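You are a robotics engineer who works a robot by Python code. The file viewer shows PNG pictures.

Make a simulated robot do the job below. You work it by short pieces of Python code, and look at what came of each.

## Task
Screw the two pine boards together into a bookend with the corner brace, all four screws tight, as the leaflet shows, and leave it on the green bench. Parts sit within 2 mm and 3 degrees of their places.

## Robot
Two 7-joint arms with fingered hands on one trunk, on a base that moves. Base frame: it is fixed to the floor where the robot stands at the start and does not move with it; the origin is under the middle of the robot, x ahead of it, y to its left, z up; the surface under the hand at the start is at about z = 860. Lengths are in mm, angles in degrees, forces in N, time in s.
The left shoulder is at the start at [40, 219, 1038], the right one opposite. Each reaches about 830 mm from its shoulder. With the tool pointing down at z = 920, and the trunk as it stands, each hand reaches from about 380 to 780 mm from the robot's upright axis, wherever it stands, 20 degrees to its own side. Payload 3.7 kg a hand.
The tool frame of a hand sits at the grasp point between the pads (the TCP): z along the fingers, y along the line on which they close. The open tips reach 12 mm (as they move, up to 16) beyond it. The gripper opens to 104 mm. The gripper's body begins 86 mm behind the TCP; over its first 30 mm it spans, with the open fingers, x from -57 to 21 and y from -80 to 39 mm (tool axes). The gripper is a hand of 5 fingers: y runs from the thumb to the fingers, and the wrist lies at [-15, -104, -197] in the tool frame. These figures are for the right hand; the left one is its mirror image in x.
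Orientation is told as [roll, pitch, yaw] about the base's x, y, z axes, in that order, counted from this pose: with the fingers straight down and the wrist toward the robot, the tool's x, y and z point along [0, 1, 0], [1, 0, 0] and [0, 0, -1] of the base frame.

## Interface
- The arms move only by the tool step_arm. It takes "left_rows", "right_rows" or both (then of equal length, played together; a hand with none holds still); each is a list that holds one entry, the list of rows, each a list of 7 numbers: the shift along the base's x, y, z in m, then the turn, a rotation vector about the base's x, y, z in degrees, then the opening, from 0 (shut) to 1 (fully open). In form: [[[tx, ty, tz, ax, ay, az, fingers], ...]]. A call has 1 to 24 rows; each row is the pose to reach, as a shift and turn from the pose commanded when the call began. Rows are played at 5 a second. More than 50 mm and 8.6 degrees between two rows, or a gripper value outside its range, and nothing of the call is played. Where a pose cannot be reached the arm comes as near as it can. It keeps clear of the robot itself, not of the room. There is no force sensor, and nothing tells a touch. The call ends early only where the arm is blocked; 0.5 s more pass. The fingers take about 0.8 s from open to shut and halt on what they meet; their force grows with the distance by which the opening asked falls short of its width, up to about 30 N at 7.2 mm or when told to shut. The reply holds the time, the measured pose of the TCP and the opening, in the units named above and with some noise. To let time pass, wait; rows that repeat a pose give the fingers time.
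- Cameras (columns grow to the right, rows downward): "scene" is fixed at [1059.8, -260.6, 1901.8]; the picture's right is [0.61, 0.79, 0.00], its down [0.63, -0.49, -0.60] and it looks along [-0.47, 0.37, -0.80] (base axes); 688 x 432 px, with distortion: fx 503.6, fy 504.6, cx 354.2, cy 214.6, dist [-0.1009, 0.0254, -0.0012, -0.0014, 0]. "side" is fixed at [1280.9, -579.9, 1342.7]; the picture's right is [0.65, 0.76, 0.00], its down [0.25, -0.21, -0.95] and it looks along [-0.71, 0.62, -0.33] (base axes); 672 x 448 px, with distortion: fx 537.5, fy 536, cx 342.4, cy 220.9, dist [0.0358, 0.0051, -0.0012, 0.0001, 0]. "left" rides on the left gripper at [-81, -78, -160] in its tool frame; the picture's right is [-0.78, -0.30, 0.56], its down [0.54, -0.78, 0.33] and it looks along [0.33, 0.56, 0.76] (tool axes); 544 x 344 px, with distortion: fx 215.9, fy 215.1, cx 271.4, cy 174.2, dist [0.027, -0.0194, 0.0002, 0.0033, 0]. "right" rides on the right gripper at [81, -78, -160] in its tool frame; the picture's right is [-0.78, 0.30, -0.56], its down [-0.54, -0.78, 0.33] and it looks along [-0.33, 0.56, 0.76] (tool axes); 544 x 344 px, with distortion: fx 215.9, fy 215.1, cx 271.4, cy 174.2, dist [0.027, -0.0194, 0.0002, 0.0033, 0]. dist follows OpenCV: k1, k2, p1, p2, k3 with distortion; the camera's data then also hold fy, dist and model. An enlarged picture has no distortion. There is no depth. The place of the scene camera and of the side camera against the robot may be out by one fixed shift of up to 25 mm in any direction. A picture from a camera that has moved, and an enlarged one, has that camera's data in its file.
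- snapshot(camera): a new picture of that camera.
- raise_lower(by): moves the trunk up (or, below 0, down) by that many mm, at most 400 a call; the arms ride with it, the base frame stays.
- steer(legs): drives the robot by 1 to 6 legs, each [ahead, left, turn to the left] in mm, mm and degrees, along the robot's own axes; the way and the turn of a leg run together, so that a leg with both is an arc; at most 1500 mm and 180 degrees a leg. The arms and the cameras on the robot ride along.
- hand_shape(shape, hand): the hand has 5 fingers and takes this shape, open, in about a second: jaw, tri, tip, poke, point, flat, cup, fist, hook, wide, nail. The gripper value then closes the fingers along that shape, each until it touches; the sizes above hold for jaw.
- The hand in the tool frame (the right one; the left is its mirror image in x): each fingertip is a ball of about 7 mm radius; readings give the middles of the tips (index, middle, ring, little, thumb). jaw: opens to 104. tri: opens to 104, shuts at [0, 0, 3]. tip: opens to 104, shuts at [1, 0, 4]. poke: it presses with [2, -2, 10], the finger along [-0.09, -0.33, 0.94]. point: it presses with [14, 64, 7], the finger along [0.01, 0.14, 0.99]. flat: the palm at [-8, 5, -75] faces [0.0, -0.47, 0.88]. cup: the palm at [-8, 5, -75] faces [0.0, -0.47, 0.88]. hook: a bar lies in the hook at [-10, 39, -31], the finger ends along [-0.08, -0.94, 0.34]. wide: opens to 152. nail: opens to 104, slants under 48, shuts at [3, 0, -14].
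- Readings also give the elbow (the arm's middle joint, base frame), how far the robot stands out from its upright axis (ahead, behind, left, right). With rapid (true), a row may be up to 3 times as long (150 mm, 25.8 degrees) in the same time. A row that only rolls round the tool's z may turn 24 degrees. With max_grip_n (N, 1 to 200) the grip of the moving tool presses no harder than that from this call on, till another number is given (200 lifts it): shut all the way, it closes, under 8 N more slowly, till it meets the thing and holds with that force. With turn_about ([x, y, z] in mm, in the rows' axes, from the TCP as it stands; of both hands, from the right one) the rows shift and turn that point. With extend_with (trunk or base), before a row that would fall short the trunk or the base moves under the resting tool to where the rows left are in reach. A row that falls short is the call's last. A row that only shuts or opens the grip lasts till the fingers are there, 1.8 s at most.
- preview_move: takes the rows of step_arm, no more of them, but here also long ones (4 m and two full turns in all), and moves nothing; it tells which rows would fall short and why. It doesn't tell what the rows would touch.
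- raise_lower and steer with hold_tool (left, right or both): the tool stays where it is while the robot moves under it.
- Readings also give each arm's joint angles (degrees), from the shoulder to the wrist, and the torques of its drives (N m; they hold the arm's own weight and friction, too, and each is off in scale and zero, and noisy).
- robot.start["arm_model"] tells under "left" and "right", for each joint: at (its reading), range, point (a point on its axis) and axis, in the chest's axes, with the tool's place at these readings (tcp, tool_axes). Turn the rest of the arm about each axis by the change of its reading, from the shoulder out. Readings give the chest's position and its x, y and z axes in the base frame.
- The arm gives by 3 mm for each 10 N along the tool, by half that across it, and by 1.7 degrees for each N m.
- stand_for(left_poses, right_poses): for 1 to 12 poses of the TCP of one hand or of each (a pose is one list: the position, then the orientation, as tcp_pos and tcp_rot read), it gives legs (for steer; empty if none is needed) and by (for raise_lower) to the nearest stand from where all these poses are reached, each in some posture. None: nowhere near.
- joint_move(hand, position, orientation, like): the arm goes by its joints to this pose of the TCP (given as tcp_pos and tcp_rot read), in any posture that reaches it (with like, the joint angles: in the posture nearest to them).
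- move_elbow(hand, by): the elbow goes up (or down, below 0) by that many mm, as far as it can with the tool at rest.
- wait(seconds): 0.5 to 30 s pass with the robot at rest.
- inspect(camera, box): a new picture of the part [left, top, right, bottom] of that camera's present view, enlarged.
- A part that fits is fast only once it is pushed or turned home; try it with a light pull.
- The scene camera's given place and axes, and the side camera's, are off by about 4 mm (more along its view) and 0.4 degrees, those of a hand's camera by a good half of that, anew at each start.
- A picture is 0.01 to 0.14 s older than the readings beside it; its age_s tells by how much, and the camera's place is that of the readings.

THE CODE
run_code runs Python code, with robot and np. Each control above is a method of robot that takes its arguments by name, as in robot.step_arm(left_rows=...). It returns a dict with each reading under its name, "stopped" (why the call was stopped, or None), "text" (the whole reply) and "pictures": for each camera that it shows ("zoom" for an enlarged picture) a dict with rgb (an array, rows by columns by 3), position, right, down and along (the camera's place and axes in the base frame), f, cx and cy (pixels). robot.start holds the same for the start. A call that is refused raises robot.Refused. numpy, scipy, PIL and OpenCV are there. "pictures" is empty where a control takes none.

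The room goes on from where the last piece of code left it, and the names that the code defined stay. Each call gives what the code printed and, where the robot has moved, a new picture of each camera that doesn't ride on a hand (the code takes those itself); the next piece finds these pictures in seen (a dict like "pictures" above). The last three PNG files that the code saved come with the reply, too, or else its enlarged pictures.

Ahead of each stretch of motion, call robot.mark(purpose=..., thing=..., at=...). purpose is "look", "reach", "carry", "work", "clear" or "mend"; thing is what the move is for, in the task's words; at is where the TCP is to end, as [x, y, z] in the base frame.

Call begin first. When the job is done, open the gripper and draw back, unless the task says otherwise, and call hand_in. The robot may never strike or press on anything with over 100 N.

Request:
begin()

```text
The code runs in /workdir/runs/start0.
time_s: 0.0
left_tcp_pos: [414.1, 448.7, 1049.1]
left_tcp_rot: [-0.1, 0.0, 0.0]
left_width: 103.6
left_shape: jaw
left_fingertips: [[-5.6, 57.6, 2.9], [10.7, 58.8, 3.9], [28.1, 60.4, 0.1], [43.5, 56.4, -18.7], [-0.3, -59.5, 1.6]]
left_joint angles: [9.1, 107.2, 16.2, 101.3, 102.8, -74.9, 16.0]
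left_joint torques: [4.02, 12.44, 5.66, -2.91, -0.09, 0.93, -0.14]
left_elbow: [41.9, 520.4, 1139.8]
right_tcp_pos: [425.5, 24.4, 1121.0]
right_tcp_rot: [0.1, 0.0, 0.0]
right_width: 103.5
right_shape: jaw
right_fingertips: [[6.5, 57.4, 2.7], [-11.7, 59.3, 4.4], [-28.4, 59.2, 0.0], [-42.0, 56.8, -19.2], [0.3, -59.0, 2.4]]
right_joint angles: [121.9, 11.6, -73.3, 90.9, -94.9, 105.6, -102.0]
right_joint torques: [13.45, 1.71, 4.73, -2.23, -0.75, -0.14, -0.03]
right_elbow: [303.1, -262.6, 1206.9]
trunk travel left (down, up): [-275.0, 196.0]
robot x, y, heading: [1.1, 0.5, 0.1]
stands out: [501.0, 409.0, 591.0, 327.0]
chest position: [1.1, 2.0, 1037.2]
chest axes: [[1.0, 0.0, -0.0007], [0.0, 1.0, -0.0021], [0.0007, 0.0021, 1.0]]
at 0 s; pictures: scene, side
```

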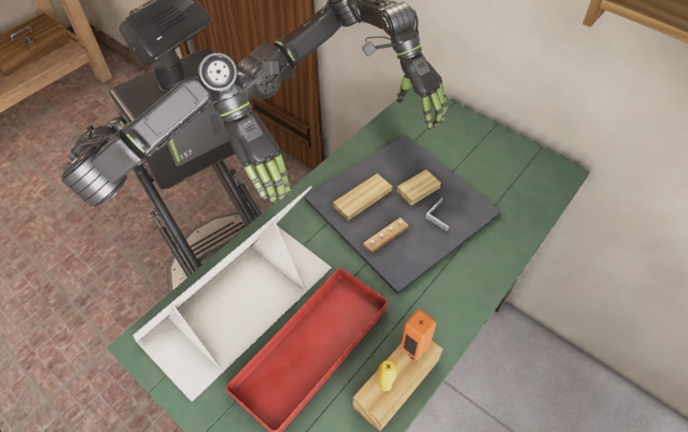

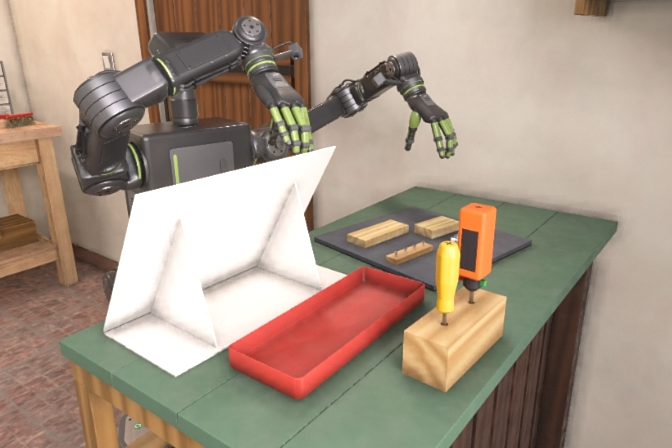

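```python
from PIL import Image
import numpy as np
def save(p,name,scale=1):
    im=Image.fromarray(np.asarray(p['rgb']).astype(np.uint8))
    if scale!=1: im=im.resize((int(im.width*scale),int(im.height*scale)),Image.LANCZOS)
    im.save(name)
print(robot.start.keys())
print(robot.start['arm_model'])
r=robot.snapshot(camera='right'); print(r['text']); save(r['pictures']['right'],'r.png',2)
l=robot.snapshot(camera='left'); save(l['pictures']['left'],'l.png',2)
print({k:v for k,v in l['pictures']['left'].items() if k!='rgb'})
z=robot.inspect(camera='scene',box=[320,150,480,270]); save(z['pictures']['zoom'],'z.png')
print({k:(v if k!='rgb' else v.shape) for k,v in z['pictures']['zoom'].items()})
```

```text
dict_keys(['stopped', 'text', 'time_s', 'left_tcp_pos', 'left_tcp_rot', 'left_width', 'left_shape', 'left_fingertips', 'left_joint angles', 'left_joint torques', 'left_elbow', 'right_tcp_pos', 'right_tcp_rot', 'right_width', 'right_shape', 'right_fingertips', 'right_joint angles', 'right_joint torques', 'right_elbow', 'trunk travel left (down, up)', 'robot x, y, heading', 'stands out', 'chest position', 'chest axes', 'pictures', 'arm_model'])
{'left': {'at': [9.11, 107.21, 16.2, 101.26, 102.8, -74.9, 16.05], 'range': [[-66.0, 170.0], [-23.0, 147.0], [-147.0, 147.0], [2.0, 144.0], [-164.0, 164.0], [-115.0, 115.0], [-172.0, 172.0]], 'point': [[39.2, 148.5, 0.9], [39.2, 217.0, 1.1], [34.8, 307.8, 29.0], [42.4, 518.1, 102.6], [129.1, 511.4, 142.9], [307.8, 458.0, 212.6], [341.0, 458.2, 168.7]], 'axis': [[0.0, -1.0, -0.0021], [0.9873, -0.0003, 0.159], [0.047, -0.9546, -0.294], [0.4213, 0.2858, -0.8607], [-0.8975, 0.2681, -0.3503], [-0.2208, -0.9605, -0.1696], [-0.6025, -0.0025, 0.7981]], 'slides': [False, False, False, False, False, False, False], 'tcp': [412.4, 443.6, 15.4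], 'tool_axes': [[0.0001, 1.0, 0.0032], [1.0, -0.0001, 0.0009], [0.0009, 0.0032, -1.0]]}, 'right': {'at': [121.91, 11.59, -73.31, 90.91, -94.91, 105.62, -102.04], 'range': [[-66.0, 170.0], [-23.0, 147.0], [-147.0, 147.0], [2.0, 144.0], [-164.0, 164.0], [-115.0, 115.0], [-172.0, 172.0]], 'point': [[39.2, -152.8, 0.3], [39.2, -221.3, 0.2], [118.3, -240.5, 49.5], [303.1, -266.6, 171.4], [319.6, -182.2, 213.7], [319.2, 5.1, 281.2], [352.3, 5.3, 237.3]], 'axis': [[0.0, -1.0, -0.0021], [0.5292, 0.0018, -0.8485], [0.8312, -0.2019, 0.518], [-0.5558, -0.283, 0.7816], [-0.002, 0.9407, 0.3391], [-0.7807, 0.2105, -0.5885], [0.6024, 0.0028, -0.7982]], 'slides': [False, False, False, False, False, False, False], 'tcp': [423.7, 20.8, 84.1], 'tool_axes': [[-0.0001, 1.0, 0.0034], [1.0, 0.0001, 0.0007], [0.0007, 0.0034, -1.0]]}}
taken
{'position': array([ 335.5,  367.8, 1209.4]), 'right': array([-0.2961, -0.7768, -0.5558]), 'down': array([-0.7774,  0.5341, -0.3323]), 'along': array([ 0.555 ,  0.3337, -0.762 ]), 'f': 215.9, 'cx': 271.4, 'cy': 174.2, 'fy': 215.1, 'dist': array([ 0.027 , -0.0194,  0.0002,  0.0033,  0.    ]), 'model': 'radial', 'age_s': 0.04}
{'position': array([1059.8, -260.6, 1901.8]), 'right': array([0.6141, 0.7892, 0.    ]), 'down': array([ 0.6337, -0.4931, -0.5961]), 'along': array([-0.4705,  0.3661, -0.8029]), 'f': 1805.8, 'cx': 177.8, 'cy': 232.9, 'age_s': 0.071, 'rgb': (433, 688, 3)}
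at 0 s; pictures: r.png, l.png, z.png
```

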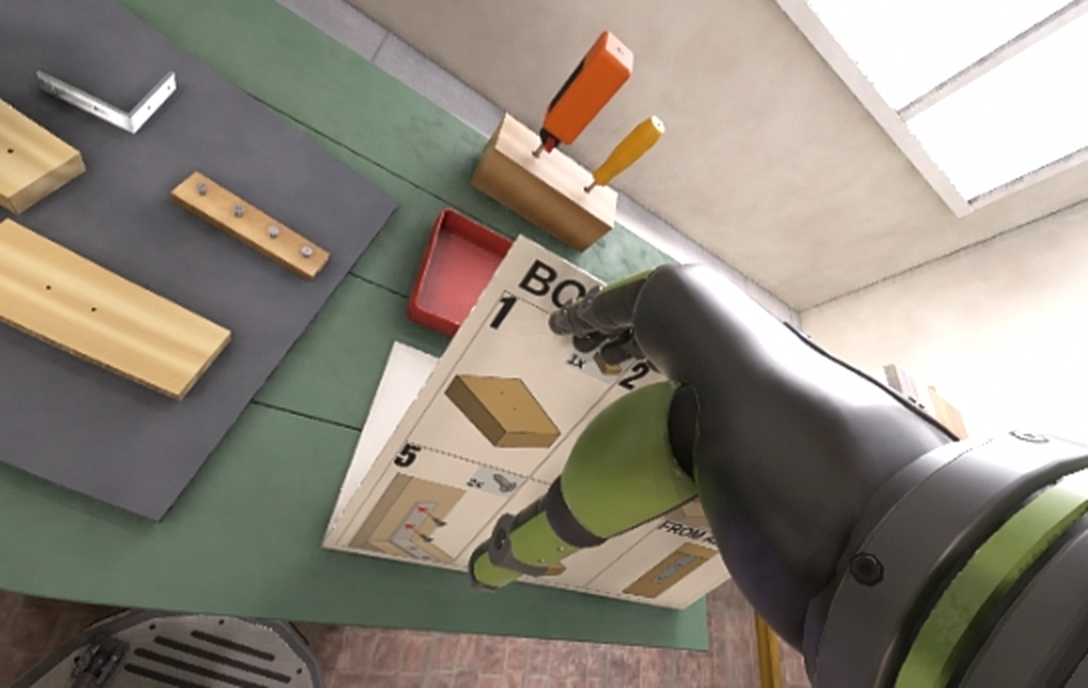

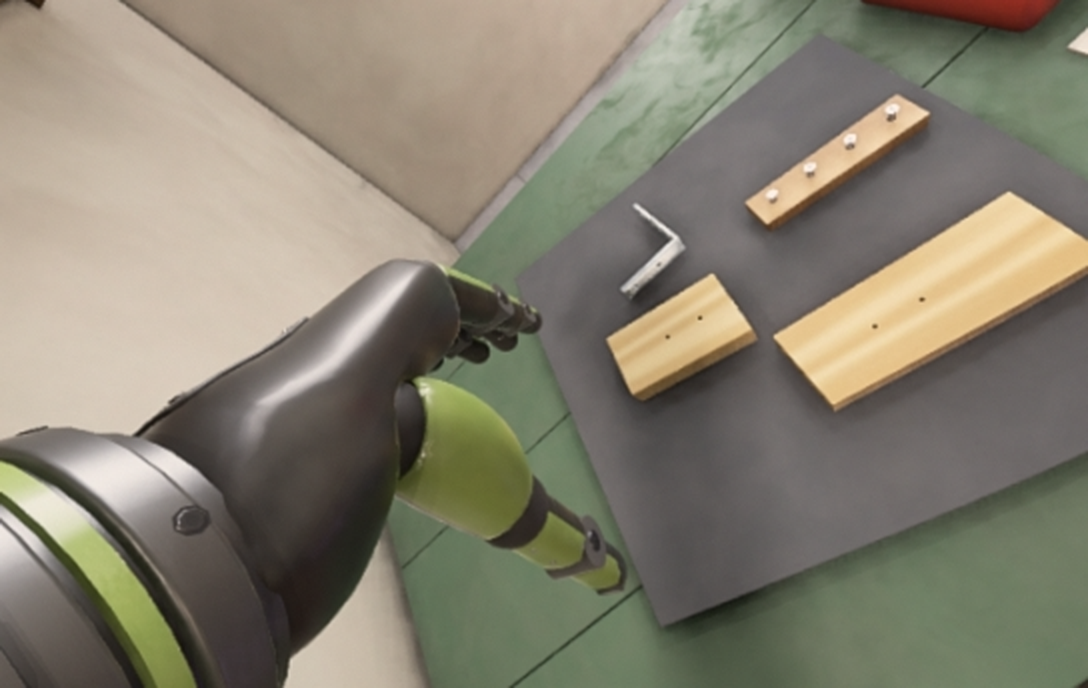

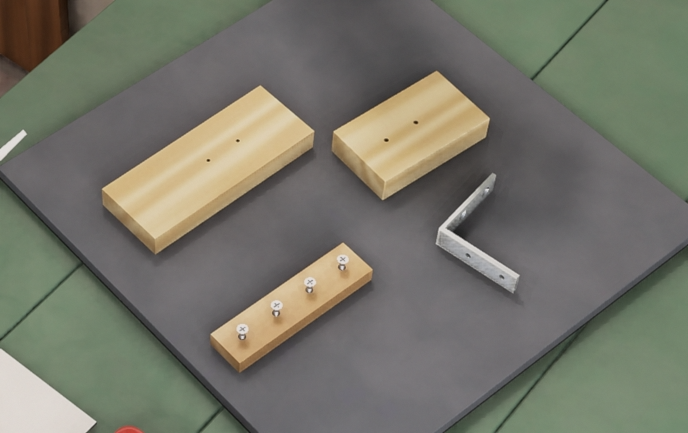

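```python
def zoom(cam,box,name=None):
    z=robot.inspect(camera=cam,box=box)['pictures']['zoom']
    if name: save(z,name)
    return z
z=zoom('right',[150,110,380,320],'a.png');print(z['rgb'].shape)
z=zoom('side',[390,190,520,400],'b.png');print(z['rgb'].shape)
z=zoom('scene',[340,295,460,432],'c.png');print(z['rgb'].shape)
```

```text
(346, 544, 3)
(448, 672, 3)
(433, 688, 3)
at 0 s; pictures: a.png, b.png, c.png
```

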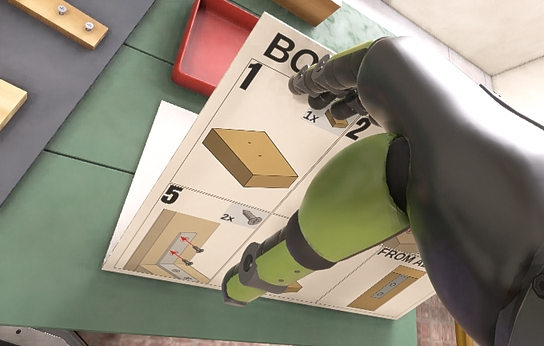

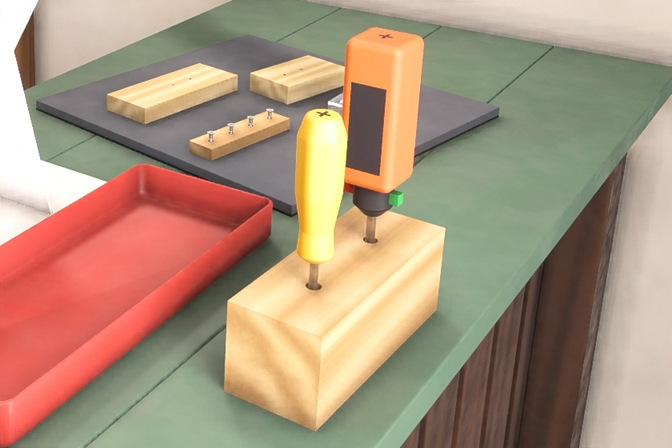

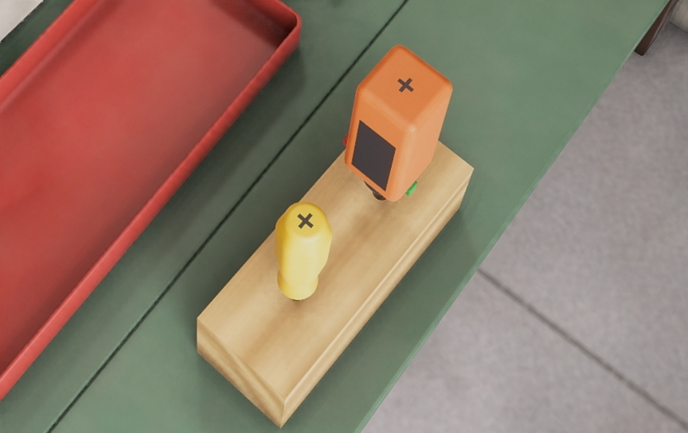

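```python
import cv2
from scipy.spatial.transform import Rotation as Rot
np.set_printoptions(precision=2,suppress=True,linewidth=160)
def K(p): return np.array([[p['f'],0,p['cx']],[0,p.get('fy',p['f']),p['cy']],[0,0,1.]])
def D(p): return np.array(p.get('dist',np.zeros(5)),float)
def Rc(p):
    M=np.array([p['right'],p['down'],p['along']],float)
    u,s,vt=np.linalg.svd(M); return u@vt
def ray(p,uv):
    n=cv2.undistortPoints(np.array(uv,float).reshape(1,1,2),K(p),D(p)).ravel()
    d=Rc(p).T@np.array([n[0],n[1],1.]); return np.array(p['position'],float),d/np.linalg.norm(d)
def onz(p,uv,z):
    o,d=ray(p,uv); return o+d*(z-o[2])/d[2]
def proj(p,X):
    X=np.atleast_2d(np.array(X,float))
    Xc=(X-np.array(p['position']))@Rc(p).T
    uv,_=cv2.projectPoints(Xc,np.zeros(3),np.zeros(3),K(p),D(p)); return uv.reshape(-1,2)
def tri(*obs):
    A=np.zeros((3,3));b=np.zeros(3);rs=[]
    for p,uv in obs:
        o,d=ray(p,uv);M=np.eye(3)-np.outer(d,d);A+=M;b+=M@o;rs.append((o,M))
    X=np.linalg.solve(A,b); return X,[round(float(np.linalg.norm(M@(X-o))),1) for o,M in rs]
S0=robot.start['pictures']['scene'];D0=robot.start['pictures']['side']
R0=r['pictures']['right'];L0=l['pictures']['left']
print('leaf top L',tri((S0,(311,187)),(D0,(335,147)),(R0,(260,118))))
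print('leaf top R',tri((S0,(135,337)),(D0,(133,195))))
print('leaf bot R',tri((S0,(135,340)),(D0,(104,331))))
print('leaf bot L',onz(R0,(162,273),862))
print('base far R',tri((S0,(193,398)),(D0,(177,374))))
print('orange top',tri((S0,(421,322)),(D0,(478,207)),(R0,(309,24))))
print('yellow top',tri((S0,(388,367)),(D0,(448,243)),(R0,(328,62))))
print('table',[onz(S0,u,860) for u in [(110,347),(447,100),(589,172)]])
print('mat',[onz(S0,u,865) for u in [(305,197),(403,136),(500,212),(398,290)]])
print(R0['position'],R0['along'])
```

```text
leaf top L (array([ 502.89,   70.48, 1136.18]), [7.1, 6.1, 4.4])
leaf top R (array([ 594.47, -345.8 , 1146.11]), [0.9, 0.9])
leaf bot R (array([ 446.65, -373.41,  890.97]), [5.8, 5.8])
leaf bot L [363.88  40.26 862.  ]
base far R (array([ 630.94, -332.69,  887.16]), [3.7, 3.7])
orange top (array([ 839.9 ,   61.99, 1097.06]), [5.9, 7.0, 5.1])
yellow top (array([ 857.6 ,  -24.96, 1066.34]), [7.4, 8.0, 6.4])
table [array([ 405.71, -434.76,  860.  ]), array([276.07, 717.64, 860.  ]), array([738.7 , 828.49, 860.  ])]
mat [array([327.24, 145.23, 865.  ]), array([315.2 , 498.82, 865.  ]), array([678.5 , 516.24, 865.  ]), array([685.92, 158.89, 865.  ])]
[ 346.3  106.2 1281.2] [ 0.56 -0.33 -0.76]
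at 0 s; pictures: none, as the robot has not moved
```

```python
def zat(cam,uv,mag=6,name=None):
    W,H={'scene':(688,432),'side':(672,448)}.get(cam,(544,344))
    w,h=W/mag,H/mag
    x0=min(max(uv[0]-w/2,0),W-w);y0=min(max(uv[1]-h/2,0),H-h)
    return zoom(cam,[int(round(x0)),int(round(y0)),int(round(x0+w)),int(round(y0+h))],name)
def grid(p,name,scale=2,step=50,pts=None,box=None):
    im=np.asarray(p['rgb']).astype(np.uint8)
    x0=y0=0
    if box is not None:
        x0,y0,x1,y1=[int(v) for v in box]; x0=max(x0,0);y0=max(y0,0); im=im[y0:y1,x0:x1]
    im=cv2.resize(im,None,fx=scale,fy=scale,interpolation=cv2.INTER_CUBIC)
    f=lambda u,v:(int(round((u-x0+.5)*scale-.5)),int(round((v-y0+.5)*scale-.5)))
    if step:
        for x in range(-(-x0//step)*step,x0+im.shape[1]//scale,step):
            a=f(x,0)[0];cv2.line(im,(a,0),(a,8),(0,255,255),1);cv2.putText(im,str(x),(a+2,20),0,.4,(0,255,255),1)
        for y in range(-(-y0//step)*step,y0+im.shape[0]//scale,step):
            a=f(0,y)[1];cv2.line(im,(0,a),(8,a),(0,255,255),1);cv2.putText(im,str(y),(10,a+4),0,.4,(0,255,255),1)
    if pts is not None:
        for u,v in pts:
            if abs(u)<1e4 and abs(v)<1e4: cv2.drawMarker(im,f(u,v),(255,0,0),cv2.MARKER_CROSS,7,1)
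    Image.fromarray(im).save(name)
Z={}
Z['L_scr']=zat('left',(420,80),5); Z['L_sb']=zat('left',(338,145),3); Z['L_lb']=zat('left',(463,150),3)
Z['R_scr']=zat('right',(124,112),5); Z['R_lb']=zat('right',(60,150),3); Z['R_br']=zat('right',(50,65),4); Z['R_tools']=zat('right',(290,70),3)
Z['S_scr']=zat('scene',(386,235),6); Z['S_b']=zat('scene',(387,195),6); Z['S_br']=zat('scene',(430,205),6)
Z['D_b']=zat('side',(402,240),6); Z['D_br']=zat('side',(440,235),6)
grid(Z['L_scr'],'a.png');grid(Z['R_scr'],'b.png');grid(Z['S_scr'],'c.png')
```

```text
at 0 s; pictures: a.png, b.png, c.png
```

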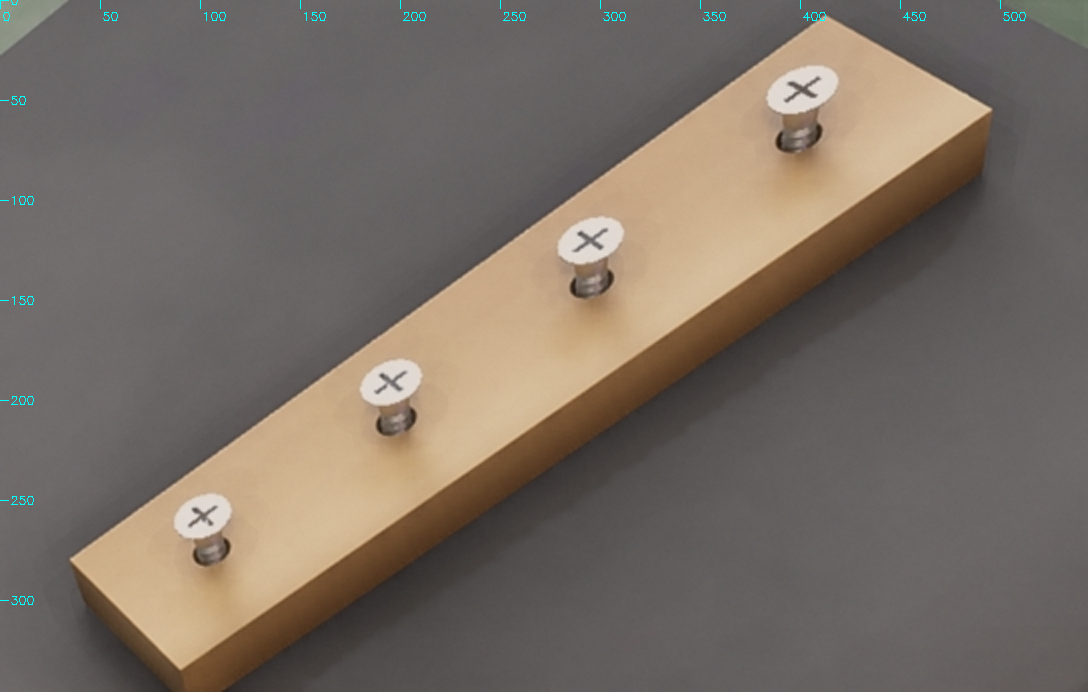

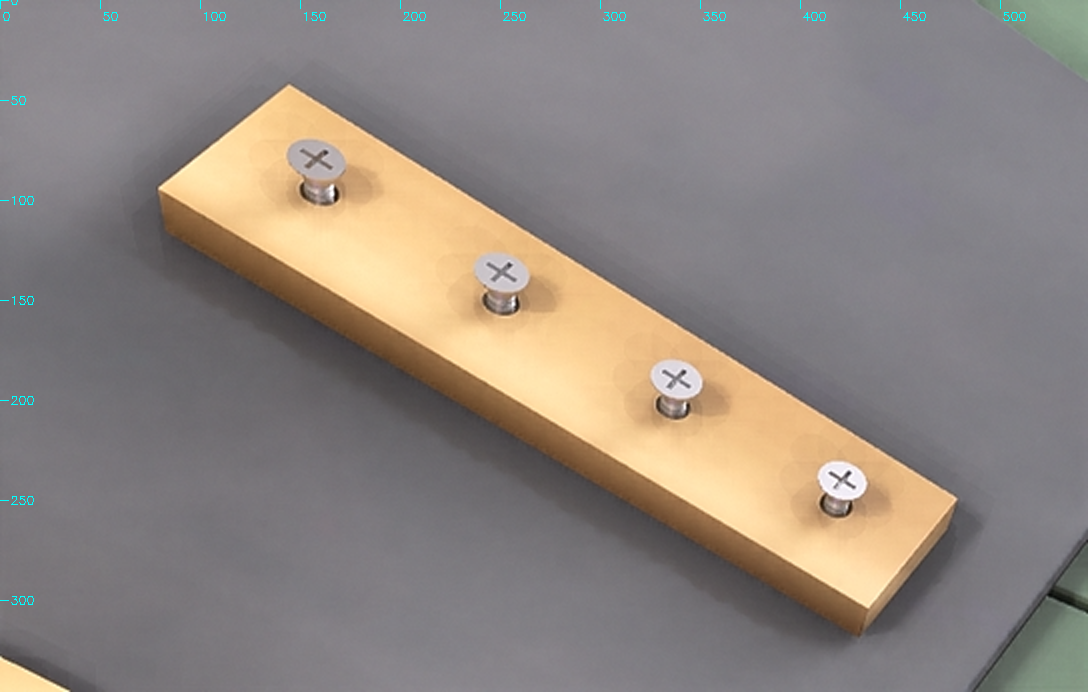

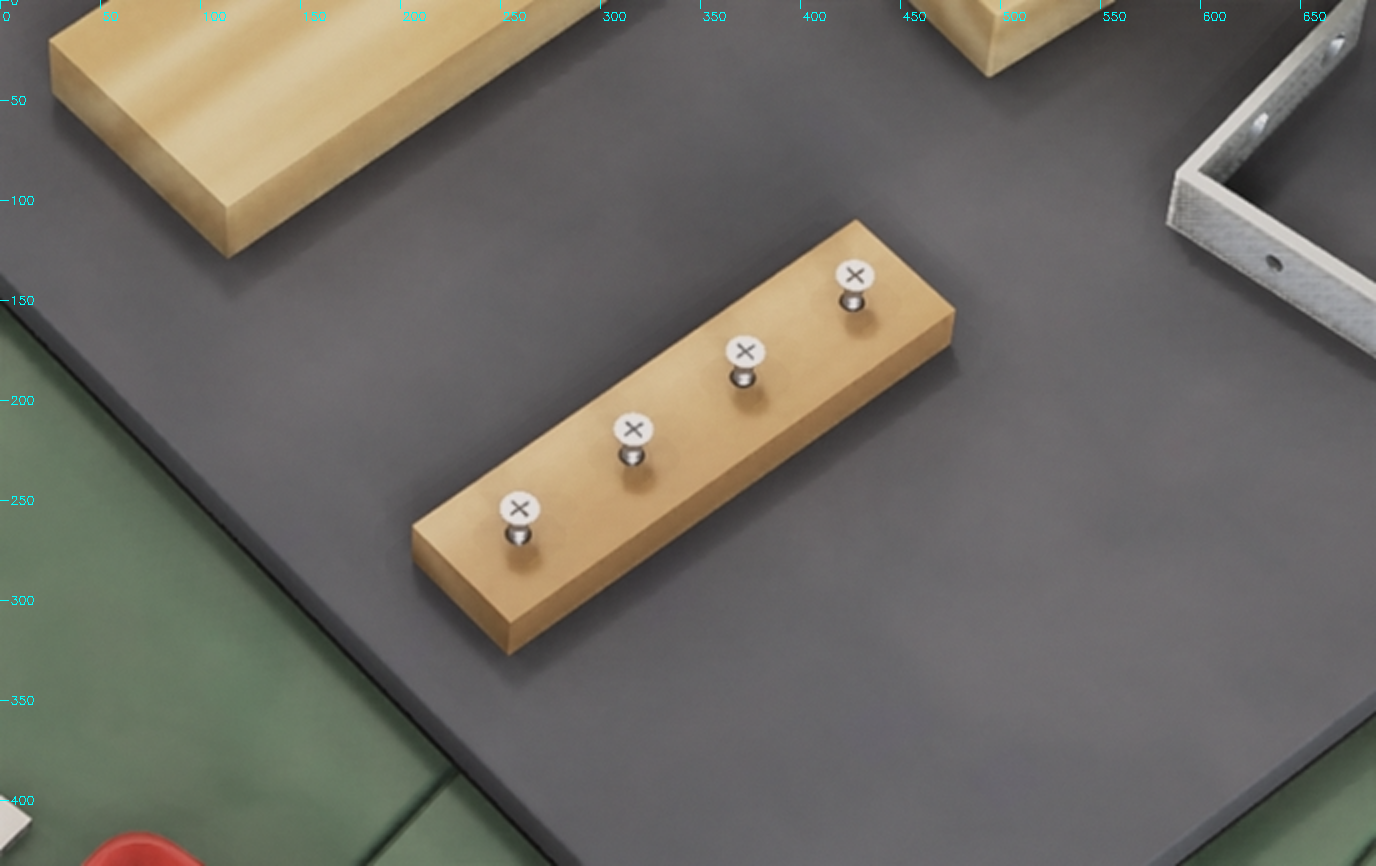

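```python
grid(Z['L_sb'],'a.png');grid(Z['L_lb'],'b.png');grid(Z['S_b'],'c.png')
```

```text
at 0 s; pictures: a.png, b.png, c.png
```

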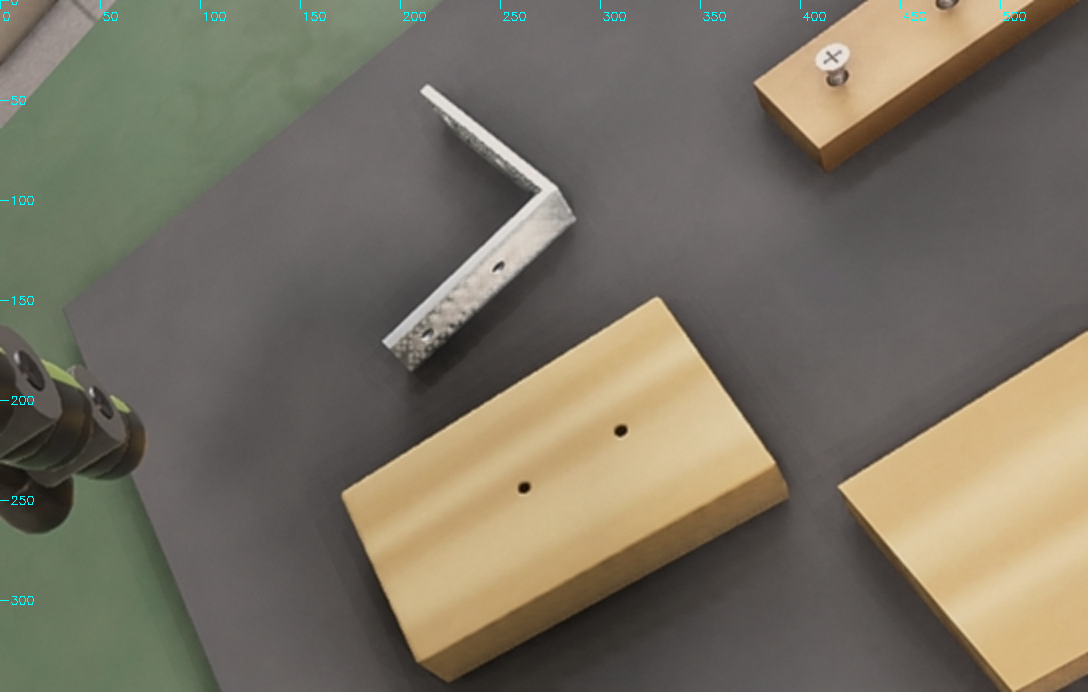

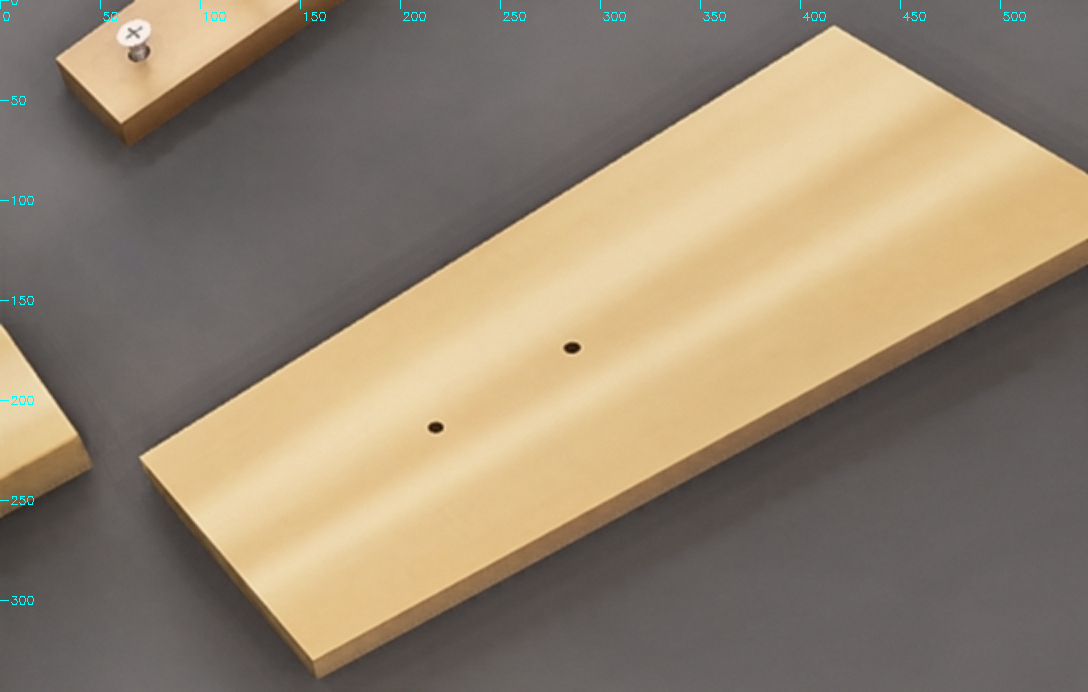

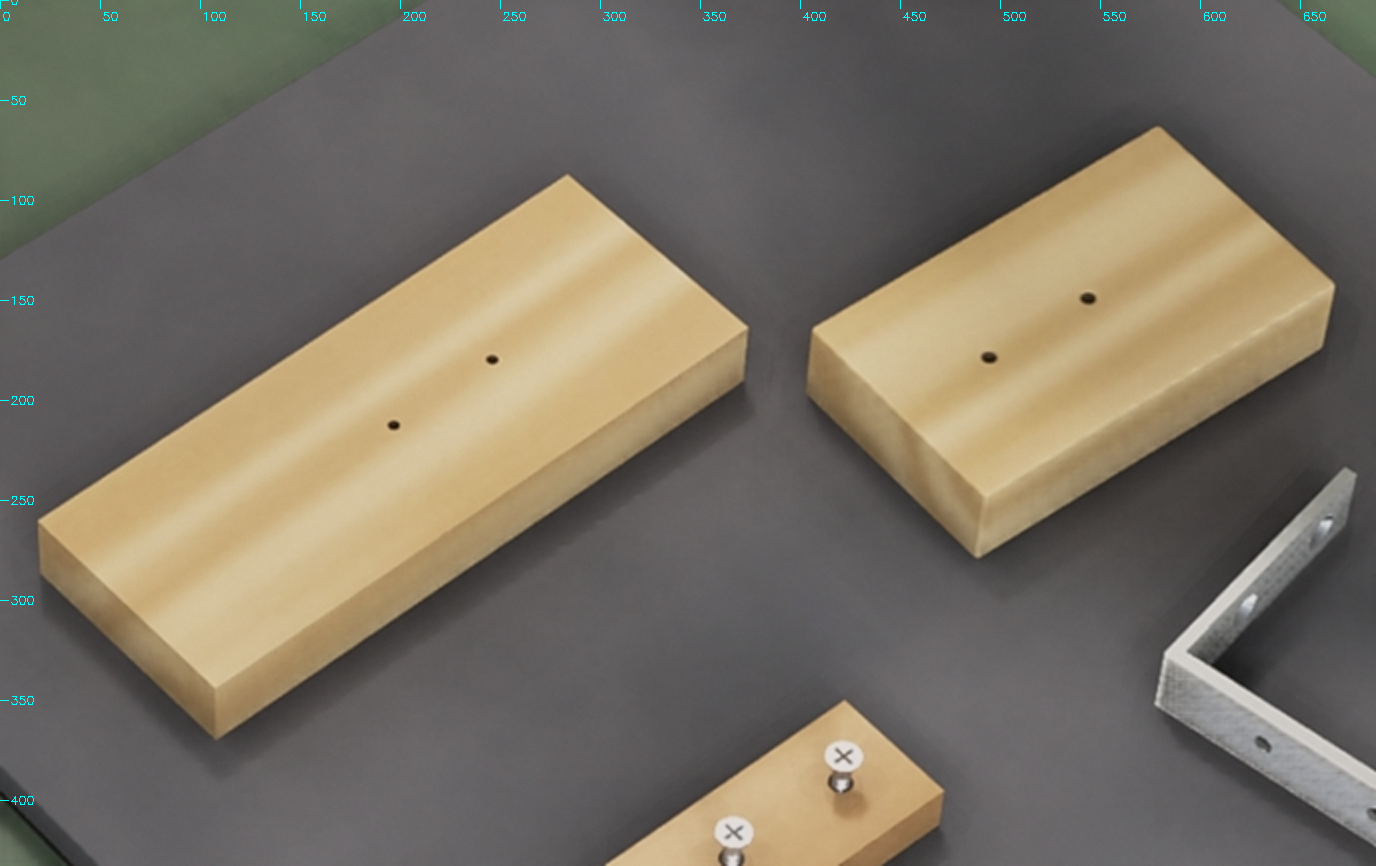

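```python
grid(Z['R_lb'],'a.png');grid(Z['R_br'],'b.png');grid(Z['S_br'],'c.png')
```

```text
at 0 s; pictures: a.png, b.png, c.png
```

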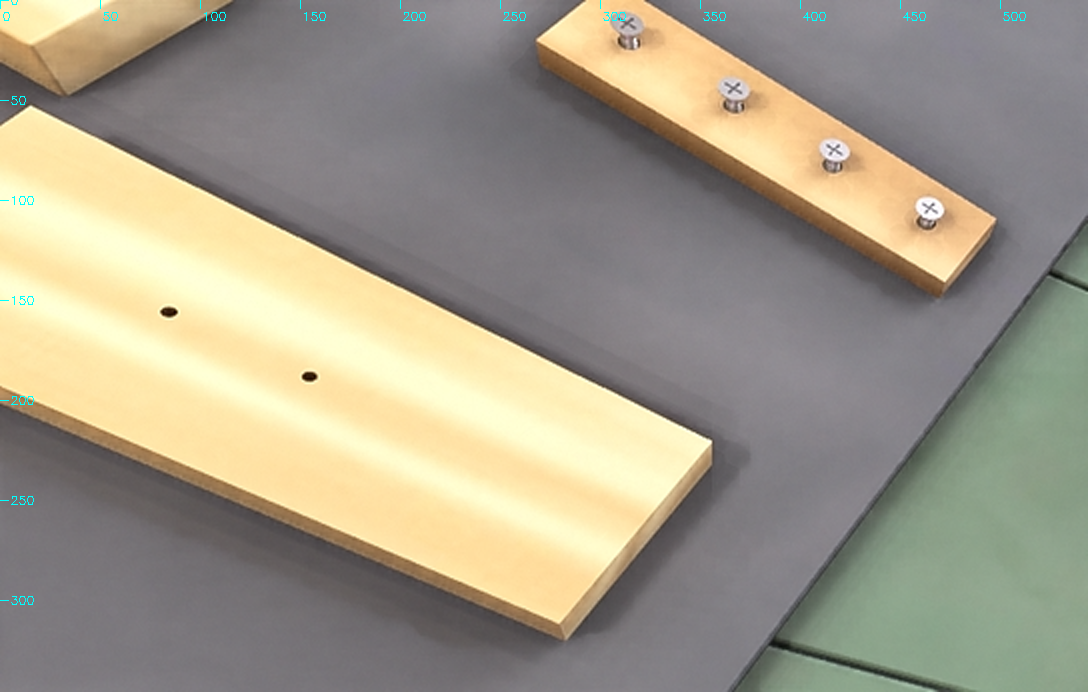

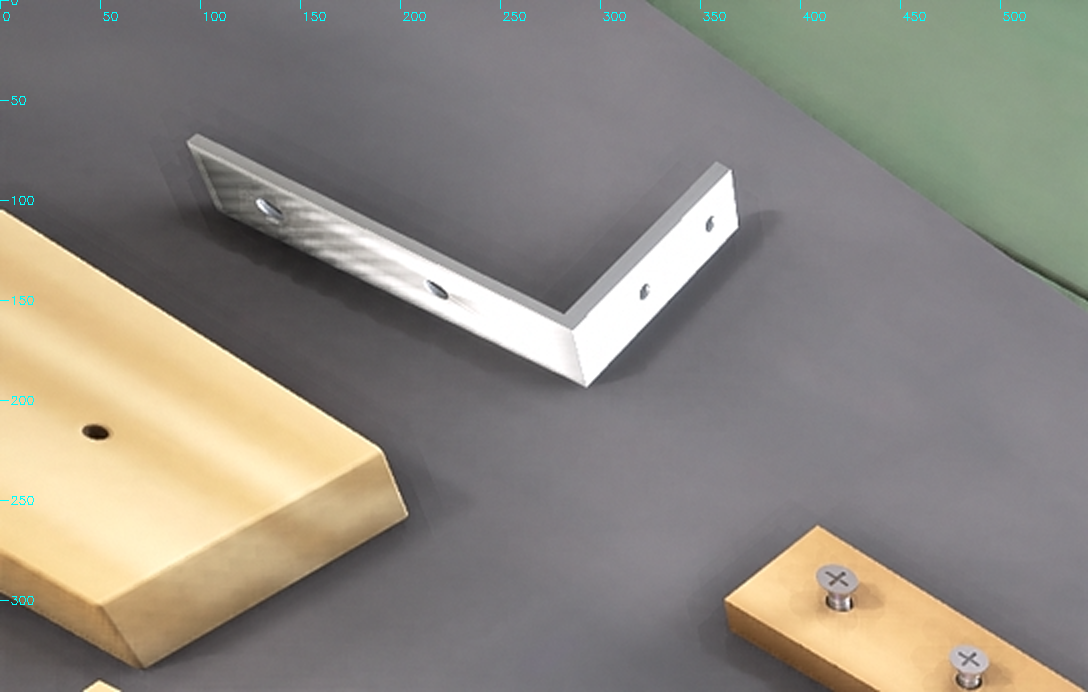

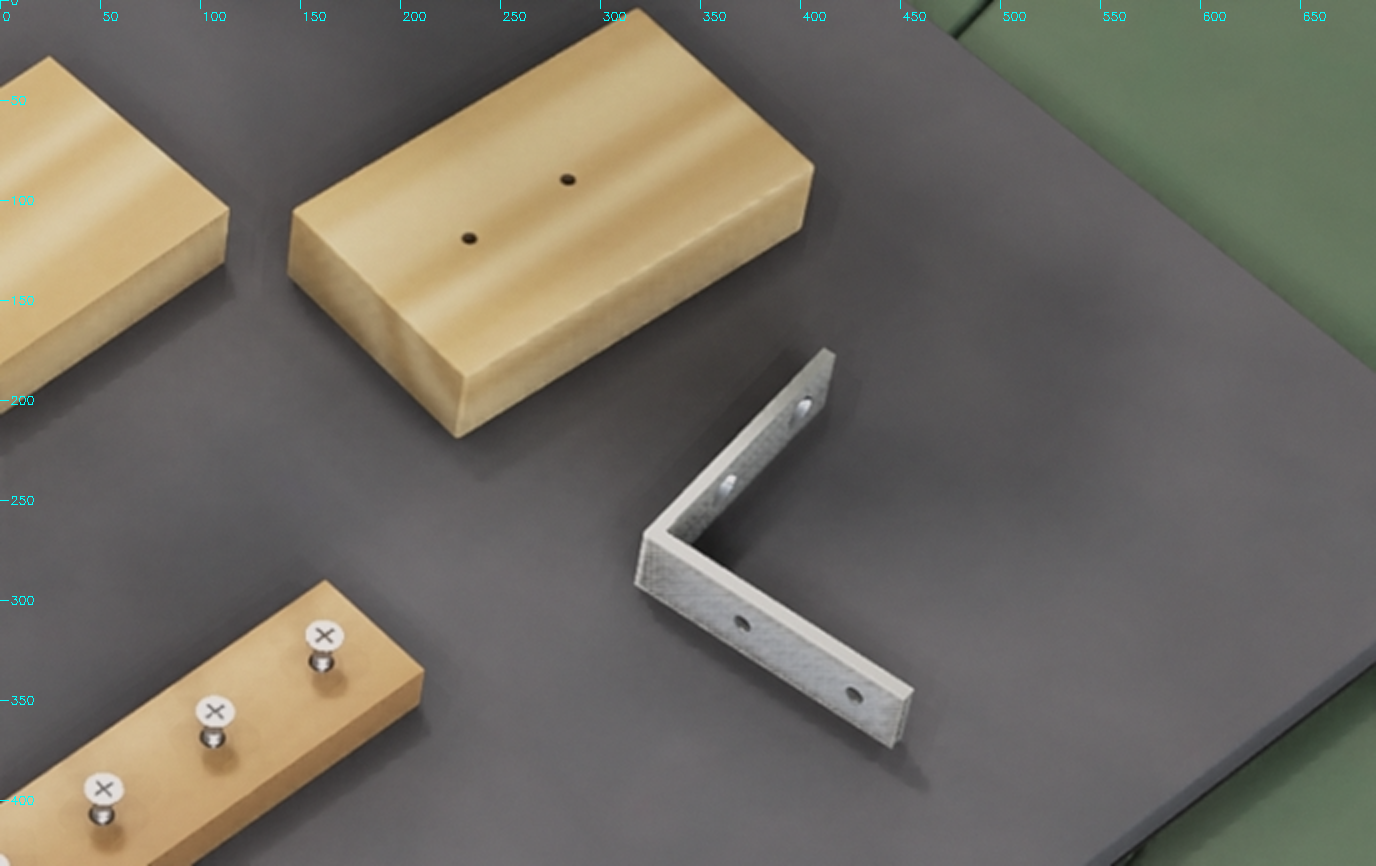

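```python
grid(Z['D_b'],'a.png');grid(Z['D_br'],'b.png');grid(Z['R_tools'],'c.png')
```

```text
at 0 s; pictures: a.png, b.png, c.png
```

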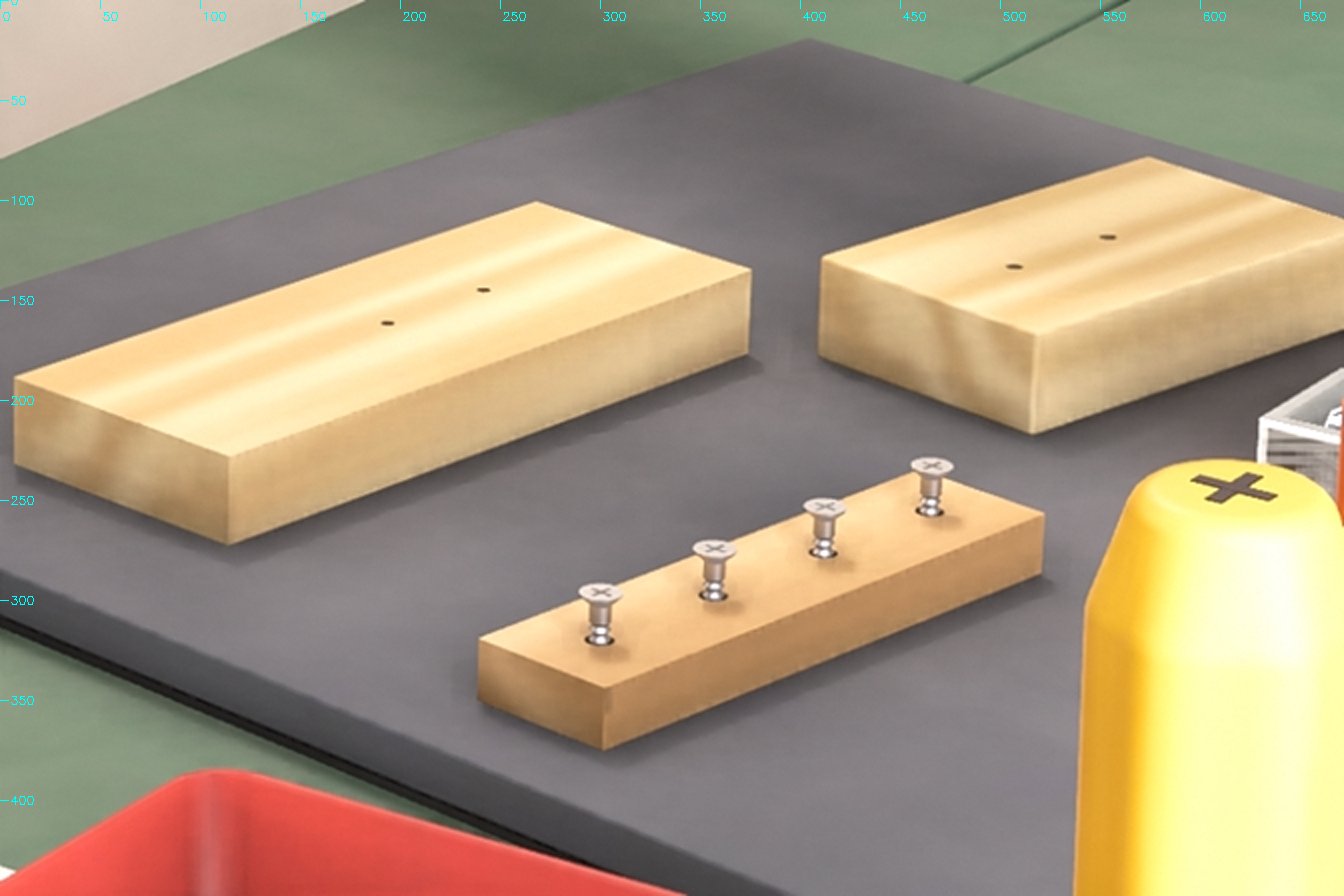

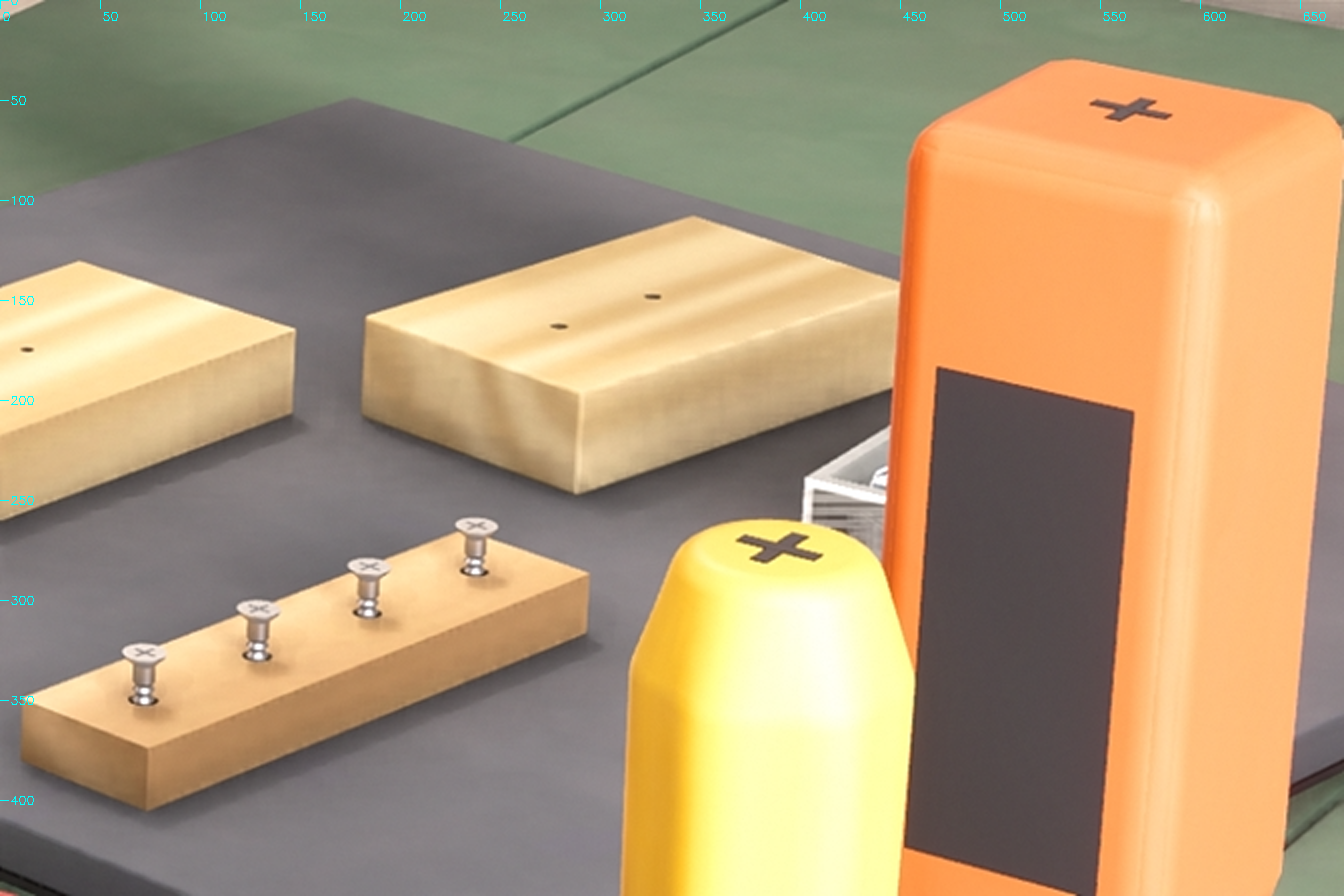

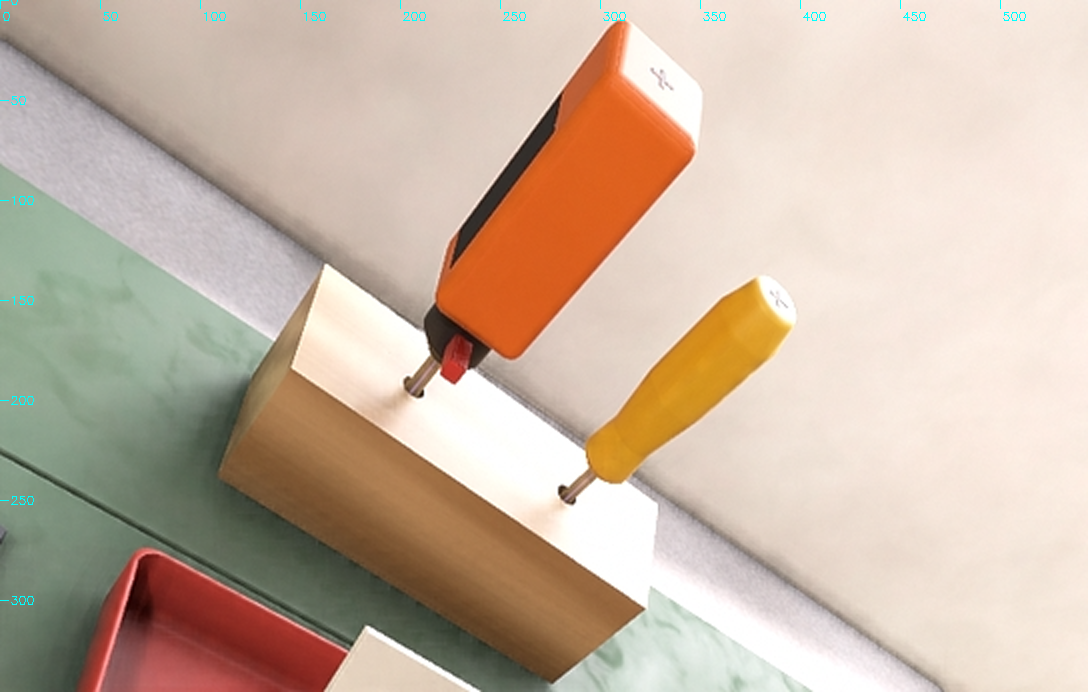

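```python
from scipy.optimize import least_squares
for k,p in Z.items(): p['cam']={'L':'left','R':'right','S':'scene','D':'side'}[k[0]]
Z['S_tools']=z; z['cam']='scene'
for p,c in ((S0,'scene'),(D0,'side'),(R0,'right'),(L0,'left')): p['cam']=c
OBS=[]
def ob(p,sc=2,box=(0,0),**k):
    for n,(x,y) in k.items(): OBS.append((p,n,np.array([(x+.5)/sc-.5+box[0],(y+.5)/sc-.5+box[1]])))
ob(Z['L_scr'],s1=(203,516),s2=(391,382),s3=(591,240),s4=(803,90),tpp=(70,561),tmp=(181,670),tmm=(992,109),tpm=(824,14))
ob(Z['R_scr'],s1=(316,159),s2=(502,272),s3=(676,379),s4=(842,480),tpp=(289,84),tmp=(158,188),tmm=(867,608),tpm=(957,498))
ob(Z['S_scr'],s1=(855,275),s2=(745,351),s3=(633,429),s4=(520,508),tmp=(856,219),tpp=(956,310),tpm=(511,622),tmm=(412,526),tb=(510,655))
ob(Z['D_b'],s1=(932,466),s2=(824,507),s3=(714,549),s4=(600,593),tpp=(1044,513),tpm=(607,687),tmm=(479,638),tb=(605,750))
ob(Z['L_lb'],h1=(436,427),h2=(572,347),Lpp=(139,457),Lmp=(315,660),Lpm=(834,26))
ob(Z['R_lb'],h1=(169,312),h2=(309,376),Lpp=(31,106),Lpm=(712,440),Lmm=(562,623))
ob(Z['S_b'],h1=(492,359),h2=(394,425),Lmp=(568,174),Lpp=(748,327),Lpm=(217,687),Lmm=(38,521),Lb=(217,740))
ob(Z['D_b'],h1=(484,290),h2=(388,323),Lmp=(537,201),Lpp=(751,269),Lpm=(230,457),Lmm=(14,377),Lb=(230,545))
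ob(Z['L_sb'],g1=(621,430),g2=(524,487),Spm=(659,296),Smm=(775,462),Smp=(416,660),Spp=(341,494))
ob(Z['R_br'],g1=(96,432),Spm=(383,449),Smm=(103,605))
ob(Z['S_b'],g1=(989,357),g2=(1088,298),Smm=(812,329),Smp=(1158,126),Spp=(1335,285),Spm=(986,497),Sb=(978,558))
ob(Z['D_b'],g1=(1014,266),g2=(1108,237),Smm=(822,257),Smp=(1148,156),Spm=(1036,334),Sb=(1033,435))
ob(Z['L_sb'],Bc=(556,186),BA=(382,343),BB=(428,85),A1=(499,266),A2=(427,333),Bcb=(576,219),Bi=(541,191))
ob(Z['R_br'],Bc=(571,329),BA=(187,143),BB=(732,170),B1=(645,291),B2=(710,223),A1=(437,290),A2=(269,208),Bcb=(586,387),Bi=(565,314))
ob(Z['S_br'],Bc=(645,533),BA=(825,347),BB=(906,697),B1=(742,623),B2=(854,695),Bcb=(635,584),Bi=(667,531))
ob(Z['D_br'],Bc=(805,478),ot=(1131,109),yt=(779,548))
ob(Z['R_tools'],ot=(661,78),yt=(779,298))
ob(Z['S_tools'],sc=1,ot=(405,85),yt=(305,221))
CAMS=['left','right','scene','side']
CAL={c:np.zeros(6) for c in CAMS}
def cor(p,cal=None):
    cal=cal or CAL
    c=cal[p['cam']];R=Rc(p);q=dict(p)
    q['position']=np.array(p['position'])+R.T@c[:3]
    R2=Rot.from_rotvec(np.radians(c[3:])).as_matrix()@R
    q['right'],q['down'],q['along']=R2
    return q
def bundle(extra=None):
    names=sorted({n for _,n,_ in OBS if sum(m==n for _,m,_ in OBS)>1})
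    X0=np.array([tri(*[(cor(p),uv) for p,m,uv in OBS if m==n])[0] for n in names])
    def res(x):
        cal={c:x[6*i:6*i+6] for i,c in enumerate(CAMS)};sh=x[24:27];X=dict(zip(names,x[27:].reshape(-1,3)))
        cache={};o=[]
        for p,n,uv in OBS:
            if n not in X: continue
            if id(p) not in cache: cache[id(p)]=cor(p,cal)
            o+=list((proj(cache[id(p)],X[n])[0]-uv)/0.7)
        for c in ('left','right'): o+=list(cal[c][:3]/1.6)+list(cal[c][3:]/0.2)
        for c,p in (('scene',S0),('side',D0)): o+=list((cal[c][:3]-Rc(p)@sh)/np.array([3,3,6]))+list(cal[c][3:]/0.35)
        o+=list(sh/14)
        if extra: o+=list(extra(X,cal))
        return np.array(o)
    x0=np.r_[np.concatenate([CAL[c] for c in CAMS]),np.zeros(3),X0.ravel()]
    s=least_squares(res,x0,loss='soft_l1',f_scale=2)
    x=s.x
    for i,c in enumerate(CAMS): CAL[c]=x[6*i:6*i+6]
    print('rms',np.sqrt(np.mean(s.fun**2)),'shift',x[24:27]); print(CAL)
    return dict(zip(names,x[27:].reshape(-1,3)))
def flat(X,cal):
    o=[]
    for g in (['s1','s2','s3','s4'],['tpp','tmp','tmm','tpm'],['h1','h2','Lpp','Lmp','Lpm','Lmm'],['g1','g2','Spm','Smm','Smp','Spp'],['tb','Lb','Sb','Bcb']):
        zz=np.array([X[n][2] for n in g]);o+=list((zz-zz.mean())/0.3)
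    return o
P=bundle(flat)
for n in P: print(n,P[n])
d=lambda a,b:round(float(np.linalg.norm(P[a]-P[b])),1)
print('long',d('Lpp','Lpm'),d('Lpp','Lmp'),'short',d('Spp','Spm'),d('Spp','Smp'),'holes',d('h1','h2'),d('g1','g2'),d('A1','A2'),d('B1','B2'),'legs',d('Bc','BA'),d('Bc','BB'),d('Bc','Bi'))
```

```text
rms 0.46598662415280956 shift [  5.14   2.31 -13.41]
{'left': array([-0.34, -0.06,  0.44, -0.17,  0.01,  0.18]), 'right': array([ 0.34,  0.48, -0.34, -0.06,  0.2 , -0.08]), 'scene': array([ 6.57, 10.94, 12.13, -0.39, -0.17,  0.  ]), 'side': array([ 3.76, 12.96,  1.64,  0.19,  0.07, -0.02])}
A1 [579.1  375.54 884.02]
A2 [573.38 403.09 884.54]
B1 [609.87 355.52 883.91]
B2 [637.29 361.02 883.99]
BA [571.9  414.12 892.82]
BB [647.96 363.18 892.68]
Bc [584.44 350.64 892.51]
Bcb [584.39 350.52 874.6 ]
Bi [586.98 354.34 892.18]
Lb [471.66 190.42 874.64]
Lmm [413.78 187.57 892.31]
Lmp [407.01 337.24 892.29]
Lpm [471.34 190.62 892.24]
Lpp [464.69 339.93 892.31]
Sb [532.89 347.26 874.7 ]
Smm [476.18 347.78 896.12]
Smp [478.58 446.59 896.19]
Spm [532.88 346.63 896.01]
Spp [535.41 445.4  895.93]
g1 [504.93 372.74 896.14]
g2 [505.77 400.63 896.11]
h1 [437.92 290.85 892.26]
h2 [439.21 262.98 892.28]
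ot [ 846.3    62.6  1089.08]
s1 [565.12 279.1  895.4 ]
s2 [565.89 249.1  895.41]
s3 [566.62 219.18 895.4 ]
s4 [567.41 189.27 895.35]
tb [583.02 175.01 874.7 ]
tmm [553.01 174.02 886.33]
tmp [549.82 293.56 886.36]
tpm [582.93 174.89 886.52]
tpp [579.64 294.4  886.33]
yt [ 863.68  -23.61 1059.23]
long 149.5 57.7 short 98.8 56.9 holes 27.9 27.9 28.1 28.0 legs 64.7 64.7 4.5
at 0 s; pictures: none, as the robot has not moved
```

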